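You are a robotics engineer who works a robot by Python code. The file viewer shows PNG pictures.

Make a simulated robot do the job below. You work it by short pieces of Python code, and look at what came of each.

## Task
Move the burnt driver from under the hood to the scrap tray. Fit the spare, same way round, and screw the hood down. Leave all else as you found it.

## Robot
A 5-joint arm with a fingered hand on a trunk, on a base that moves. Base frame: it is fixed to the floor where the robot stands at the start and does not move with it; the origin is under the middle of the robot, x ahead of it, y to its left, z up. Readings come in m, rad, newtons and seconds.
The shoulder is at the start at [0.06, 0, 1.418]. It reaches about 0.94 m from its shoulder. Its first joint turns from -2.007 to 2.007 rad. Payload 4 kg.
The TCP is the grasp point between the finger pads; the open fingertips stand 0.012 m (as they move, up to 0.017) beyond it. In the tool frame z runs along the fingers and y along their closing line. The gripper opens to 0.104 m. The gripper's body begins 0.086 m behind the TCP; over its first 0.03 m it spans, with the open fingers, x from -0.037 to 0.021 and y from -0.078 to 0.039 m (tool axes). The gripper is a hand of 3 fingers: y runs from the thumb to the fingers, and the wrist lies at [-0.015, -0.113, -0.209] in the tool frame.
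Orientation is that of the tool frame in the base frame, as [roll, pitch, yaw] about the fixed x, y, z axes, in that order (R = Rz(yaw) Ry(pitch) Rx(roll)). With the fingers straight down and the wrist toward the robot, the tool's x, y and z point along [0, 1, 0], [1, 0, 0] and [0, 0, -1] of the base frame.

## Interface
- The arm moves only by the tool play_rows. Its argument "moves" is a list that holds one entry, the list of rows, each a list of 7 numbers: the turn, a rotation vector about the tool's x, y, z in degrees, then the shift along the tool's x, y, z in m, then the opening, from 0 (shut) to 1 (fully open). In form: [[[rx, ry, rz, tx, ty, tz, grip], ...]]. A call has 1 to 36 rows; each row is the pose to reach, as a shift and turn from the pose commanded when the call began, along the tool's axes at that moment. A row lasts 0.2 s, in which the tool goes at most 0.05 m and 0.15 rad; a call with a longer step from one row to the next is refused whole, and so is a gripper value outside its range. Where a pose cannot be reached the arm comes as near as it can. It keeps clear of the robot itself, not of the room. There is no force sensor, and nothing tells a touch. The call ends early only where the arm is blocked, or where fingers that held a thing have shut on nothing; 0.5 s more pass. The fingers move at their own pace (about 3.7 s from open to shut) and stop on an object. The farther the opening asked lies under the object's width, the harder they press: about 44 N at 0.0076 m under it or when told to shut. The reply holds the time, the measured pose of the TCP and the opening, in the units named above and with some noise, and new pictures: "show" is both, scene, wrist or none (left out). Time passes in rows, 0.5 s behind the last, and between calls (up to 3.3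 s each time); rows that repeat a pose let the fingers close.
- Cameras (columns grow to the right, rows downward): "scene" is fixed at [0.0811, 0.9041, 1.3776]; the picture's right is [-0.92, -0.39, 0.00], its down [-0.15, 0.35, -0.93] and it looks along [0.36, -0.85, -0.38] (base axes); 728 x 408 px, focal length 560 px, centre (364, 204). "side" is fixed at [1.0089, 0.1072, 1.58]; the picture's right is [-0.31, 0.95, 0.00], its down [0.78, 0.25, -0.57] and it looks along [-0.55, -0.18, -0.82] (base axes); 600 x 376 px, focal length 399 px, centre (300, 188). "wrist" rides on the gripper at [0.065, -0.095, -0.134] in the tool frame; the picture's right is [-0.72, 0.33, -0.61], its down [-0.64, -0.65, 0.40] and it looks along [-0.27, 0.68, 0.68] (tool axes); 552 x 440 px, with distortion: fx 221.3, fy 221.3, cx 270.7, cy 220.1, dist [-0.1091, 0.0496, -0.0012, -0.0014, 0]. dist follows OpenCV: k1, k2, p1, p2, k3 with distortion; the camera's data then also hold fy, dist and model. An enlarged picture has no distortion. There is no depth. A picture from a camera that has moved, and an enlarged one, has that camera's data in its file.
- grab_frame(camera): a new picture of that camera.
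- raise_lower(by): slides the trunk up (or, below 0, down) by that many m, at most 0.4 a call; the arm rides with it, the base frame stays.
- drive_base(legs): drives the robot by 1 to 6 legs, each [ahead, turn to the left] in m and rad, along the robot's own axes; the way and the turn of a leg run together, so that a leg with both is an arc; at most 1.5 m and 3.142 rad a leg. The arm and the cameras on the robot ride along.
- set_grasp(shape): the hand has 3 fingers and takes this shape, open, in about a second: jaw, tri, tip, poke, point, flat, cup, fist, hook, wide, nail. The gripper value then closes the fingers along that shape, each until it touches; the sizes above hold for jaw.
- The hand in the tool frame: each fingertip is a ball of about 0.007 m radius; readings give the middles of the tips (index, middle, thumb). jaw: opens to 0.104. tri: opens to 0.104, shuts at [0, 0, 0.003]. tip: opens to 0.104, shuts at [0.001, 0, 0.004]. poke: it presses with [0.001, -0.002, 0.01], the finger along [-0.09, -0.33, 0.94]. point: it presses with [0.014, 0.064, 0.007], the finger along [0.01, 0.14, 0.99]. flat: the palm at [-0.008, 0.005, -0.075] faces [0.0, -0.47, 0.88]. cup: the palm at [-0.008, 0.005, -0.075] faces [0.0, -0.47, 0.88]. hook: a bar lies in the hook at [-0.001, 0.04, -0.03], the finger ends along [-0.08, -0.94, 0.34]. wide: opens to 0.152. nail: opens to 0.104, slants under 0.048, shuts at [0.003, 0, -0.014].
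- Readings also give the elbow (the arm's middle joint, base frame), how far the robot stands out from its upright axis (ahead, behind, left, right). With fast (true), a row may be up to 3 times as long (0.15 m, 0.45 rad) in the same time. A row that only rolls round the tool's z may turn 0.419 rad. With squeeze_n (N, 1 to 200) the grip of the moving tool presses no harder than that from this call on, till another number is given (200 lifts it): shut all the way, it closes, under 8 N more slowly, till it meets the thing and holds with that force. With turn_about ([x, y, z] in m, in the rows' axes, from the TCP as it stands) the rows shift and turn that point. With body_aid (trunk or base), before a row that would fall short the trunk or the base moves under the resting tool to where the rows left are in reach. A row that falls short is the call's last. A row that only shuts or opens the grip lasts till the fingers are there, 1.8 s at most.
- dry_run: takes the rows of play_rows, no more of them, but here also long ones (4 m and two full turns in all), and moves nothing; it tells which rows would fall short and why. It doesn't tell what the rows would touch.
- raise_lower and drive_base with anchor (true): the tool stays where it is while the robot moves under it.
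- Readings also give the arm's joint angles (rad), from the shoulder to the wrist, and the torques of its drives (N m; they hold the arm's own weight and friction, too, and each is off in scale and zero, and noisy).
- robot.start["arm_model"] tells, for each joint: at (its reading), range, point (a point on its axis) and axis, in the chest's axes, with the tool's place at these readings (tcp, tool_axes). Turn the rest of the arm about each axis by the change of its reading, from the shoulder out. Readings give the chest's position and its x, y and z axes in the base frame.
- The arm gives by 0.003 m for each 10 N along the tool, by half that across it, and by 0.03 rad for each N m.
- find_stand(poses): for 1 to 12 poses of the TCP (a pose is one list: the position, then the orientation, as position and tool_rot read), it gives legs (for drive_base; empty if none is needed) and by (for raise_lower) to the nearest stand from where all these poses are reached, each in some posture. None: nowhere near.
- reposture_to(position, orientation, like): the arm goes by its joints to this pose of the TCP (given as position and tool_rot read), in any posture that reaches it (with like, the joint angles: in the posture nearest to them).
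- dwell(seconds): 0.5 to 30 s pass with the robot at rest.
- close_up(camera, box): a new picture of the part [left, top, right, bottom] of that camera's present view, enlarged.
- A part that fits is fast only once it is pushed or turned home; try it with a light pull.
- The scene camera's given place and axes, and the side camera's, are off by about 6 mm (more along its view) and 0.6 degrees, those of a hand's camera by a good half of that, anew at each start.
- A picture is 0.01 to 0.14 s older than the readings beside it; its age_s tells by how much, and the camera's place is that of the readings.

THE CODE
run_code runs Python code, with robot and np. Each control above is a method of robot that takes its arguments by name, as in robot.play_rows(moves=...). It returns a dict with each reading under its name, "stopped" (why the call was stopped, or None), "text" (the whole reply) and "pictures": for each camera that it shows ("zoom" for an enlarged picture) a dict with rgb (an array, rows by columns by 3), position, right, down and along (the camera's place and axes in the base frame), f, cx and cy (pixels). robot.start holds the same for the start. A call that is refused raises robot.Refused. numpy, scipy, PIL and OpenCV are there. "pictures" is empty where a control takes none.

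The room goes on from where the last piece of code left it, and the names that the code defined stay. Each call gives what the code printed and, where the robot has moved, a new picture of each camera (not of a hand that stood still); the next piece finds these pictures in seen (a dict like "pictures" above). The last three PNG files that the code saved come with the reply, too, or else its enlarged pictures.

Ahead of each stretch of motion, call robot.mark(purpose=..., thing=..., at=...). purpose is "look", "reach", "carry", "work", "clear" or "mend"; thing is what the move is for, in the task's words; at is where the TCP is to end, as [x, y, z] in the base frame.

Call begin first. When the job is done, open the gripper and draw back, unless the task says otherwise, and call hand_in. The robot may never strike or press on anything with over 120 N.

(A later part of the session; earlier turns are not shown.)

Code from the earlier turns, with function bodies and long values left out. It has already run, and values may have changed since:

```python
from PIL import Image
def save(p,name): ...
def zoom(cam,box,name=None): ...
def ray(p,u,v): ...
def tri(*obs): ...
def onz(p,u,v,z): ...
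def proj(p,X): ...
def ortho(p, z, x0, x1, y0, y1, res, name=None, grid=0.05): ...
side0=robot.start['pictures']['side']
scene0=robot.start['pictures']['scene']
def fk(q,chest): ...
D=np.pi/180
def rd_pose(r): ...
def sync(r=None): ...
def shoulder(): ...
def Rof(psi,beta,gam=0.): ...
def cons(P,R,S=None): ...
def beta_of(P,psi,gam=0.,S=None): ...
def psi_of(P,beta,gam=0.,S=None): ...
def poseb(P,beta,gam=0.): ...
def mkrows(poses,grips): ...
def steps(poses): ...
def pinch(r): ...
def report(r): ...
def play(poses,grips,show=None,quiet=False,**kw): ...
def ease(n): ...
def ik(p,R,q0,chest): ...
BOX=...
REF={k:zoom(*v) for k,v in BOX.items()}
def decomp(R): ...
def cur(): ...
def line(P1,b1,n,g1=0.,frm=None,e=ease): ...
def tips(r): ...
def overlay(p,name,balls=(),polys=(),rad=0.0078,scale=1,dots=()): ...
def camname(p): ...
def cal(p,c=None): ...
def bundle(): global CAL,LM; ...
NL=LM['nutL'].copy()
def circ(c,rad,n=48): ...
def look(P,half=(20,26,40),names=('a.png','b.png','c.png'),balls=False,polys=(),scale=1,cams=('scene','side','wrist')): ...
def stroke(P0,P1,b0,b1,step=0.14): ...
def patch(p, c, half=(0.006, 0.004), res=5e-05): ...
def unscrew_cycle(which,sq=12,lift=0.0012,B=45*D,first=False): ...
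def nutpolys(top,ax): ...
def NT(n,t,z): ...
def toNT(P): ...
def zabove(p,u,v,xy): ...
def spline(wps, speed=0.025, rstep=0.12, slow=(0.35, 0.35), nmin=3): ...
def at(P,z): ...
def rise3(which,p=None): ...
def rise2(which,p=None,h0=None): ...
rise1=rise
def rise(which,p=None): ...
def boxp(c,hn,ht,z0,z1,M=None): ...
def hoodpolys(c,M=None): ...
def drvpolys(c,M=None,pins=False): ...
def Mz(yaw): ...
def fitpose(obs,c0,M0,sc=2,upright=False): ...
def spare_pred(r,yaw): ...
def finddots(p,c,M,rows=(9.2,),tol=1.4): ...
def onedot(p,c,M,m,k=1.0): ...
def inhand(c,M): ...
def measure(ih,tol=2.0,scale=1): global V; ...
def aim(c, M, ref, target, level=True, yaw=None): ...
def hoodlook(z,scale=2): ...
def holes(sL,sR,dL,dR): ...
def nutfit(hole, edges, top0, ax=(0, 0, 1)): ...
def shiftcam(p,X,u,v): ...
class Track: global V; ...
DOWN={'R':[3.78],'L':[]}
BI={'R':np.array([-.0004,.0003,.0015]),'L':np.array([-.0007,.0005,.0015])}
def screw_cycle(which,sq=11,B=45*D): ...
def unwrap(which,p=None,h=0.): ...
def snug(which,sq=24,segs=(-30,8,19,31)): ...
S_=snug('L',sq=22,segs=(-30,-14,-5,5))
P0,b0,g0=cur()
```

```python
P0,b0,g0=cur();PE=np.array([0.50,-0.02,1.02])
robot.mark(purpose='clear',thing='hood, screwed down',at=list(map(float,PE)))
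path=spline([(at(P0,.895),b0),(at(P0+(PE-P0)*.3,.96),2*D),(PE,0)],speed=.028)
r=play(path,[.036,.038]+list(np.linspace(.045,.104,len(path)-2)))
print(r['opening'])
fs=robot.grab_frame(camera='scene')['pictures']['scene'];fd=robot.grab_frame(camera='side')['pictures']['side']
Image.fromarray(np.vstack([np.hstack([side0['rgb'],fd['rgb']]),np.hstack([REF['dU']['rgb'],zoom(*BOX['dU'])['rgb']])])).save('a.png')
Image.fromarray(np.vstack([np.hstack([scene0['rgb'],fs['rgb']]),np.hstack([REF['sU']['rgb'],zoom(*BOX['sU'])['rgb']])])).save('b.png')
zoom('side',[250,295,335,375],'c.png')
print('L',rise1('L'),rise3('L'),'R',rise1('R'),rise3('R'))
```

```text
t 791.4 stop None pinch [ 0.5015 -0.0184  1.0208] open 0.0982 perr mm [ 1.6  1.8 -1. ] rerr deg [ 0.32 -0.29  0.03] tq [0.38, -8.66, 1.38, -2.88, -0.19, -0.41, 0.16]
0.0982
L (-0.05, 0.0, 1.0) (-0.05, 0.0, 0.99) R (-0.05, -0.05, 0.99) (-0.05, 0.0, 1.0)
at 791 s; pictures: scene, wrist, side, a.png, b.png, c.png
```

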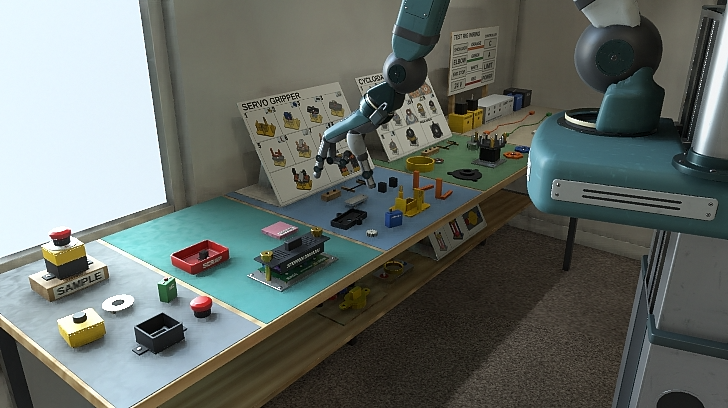

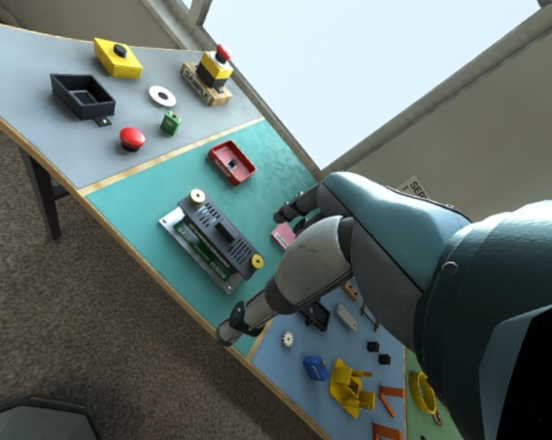

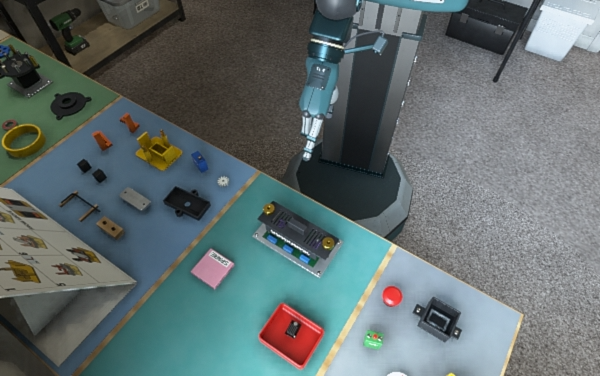

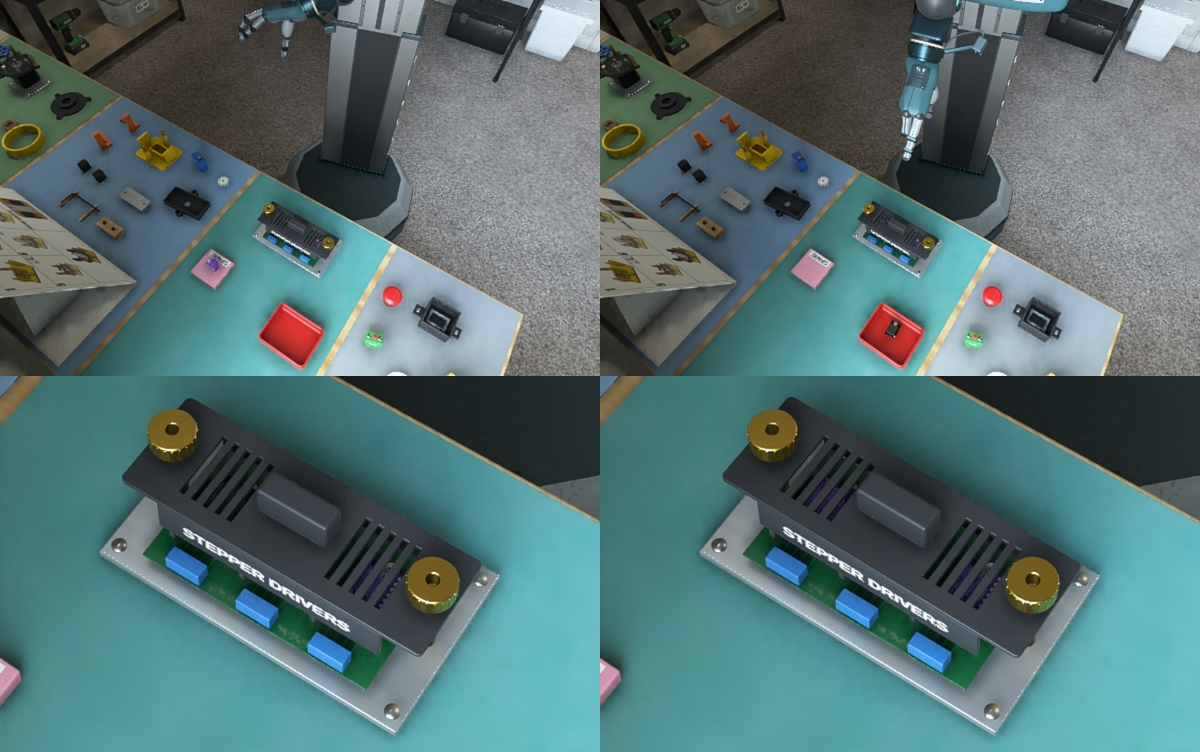

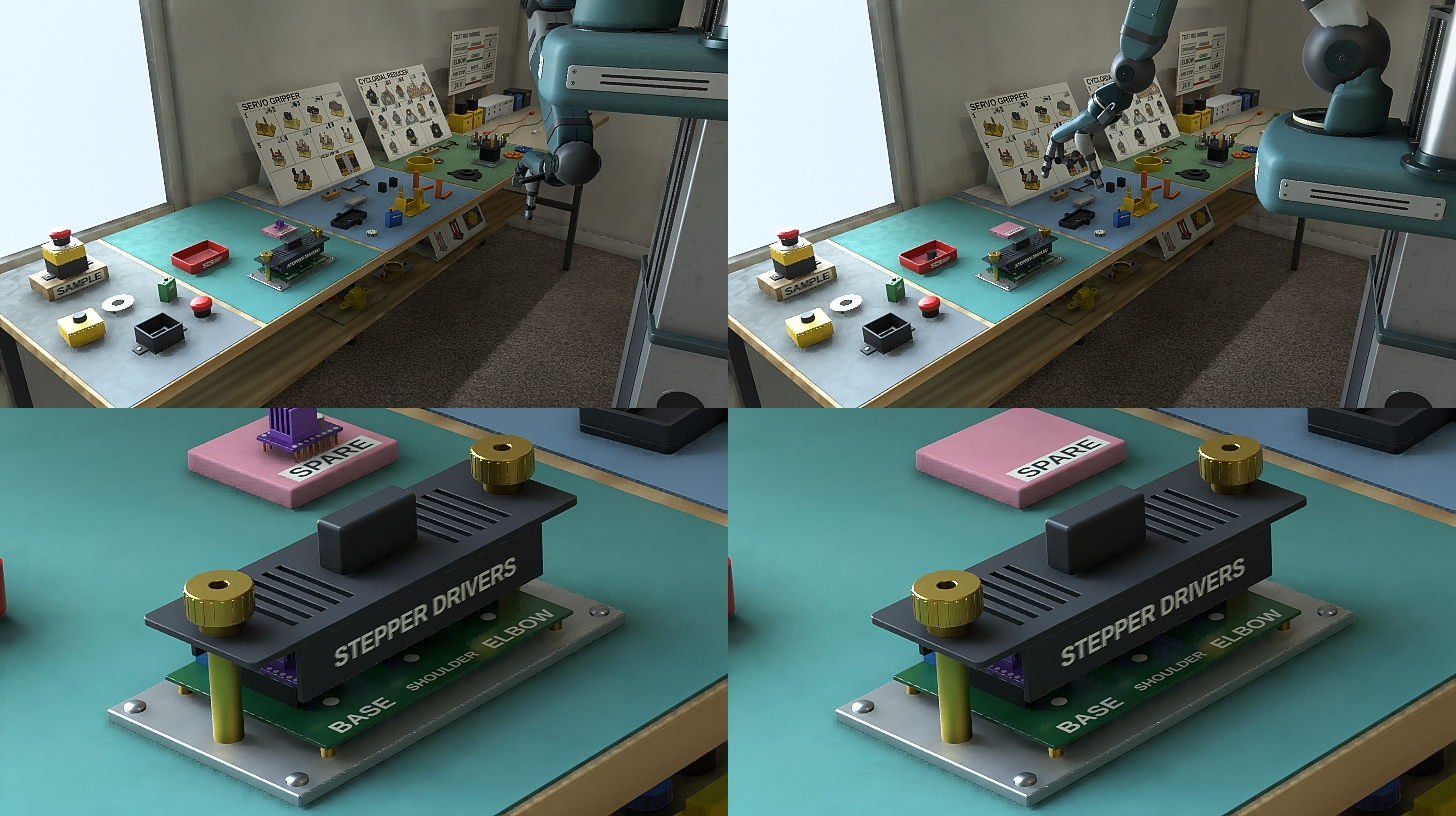

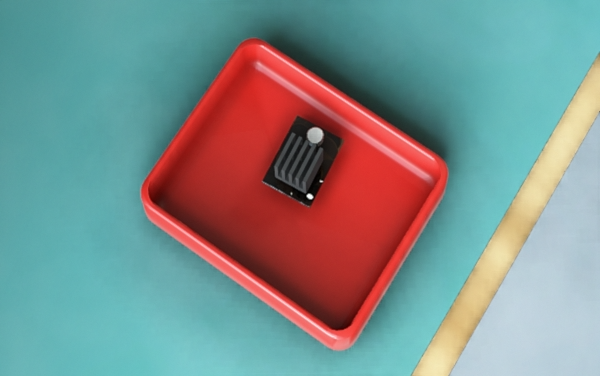

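Request:
hand_in()

```text
Handed in.
```

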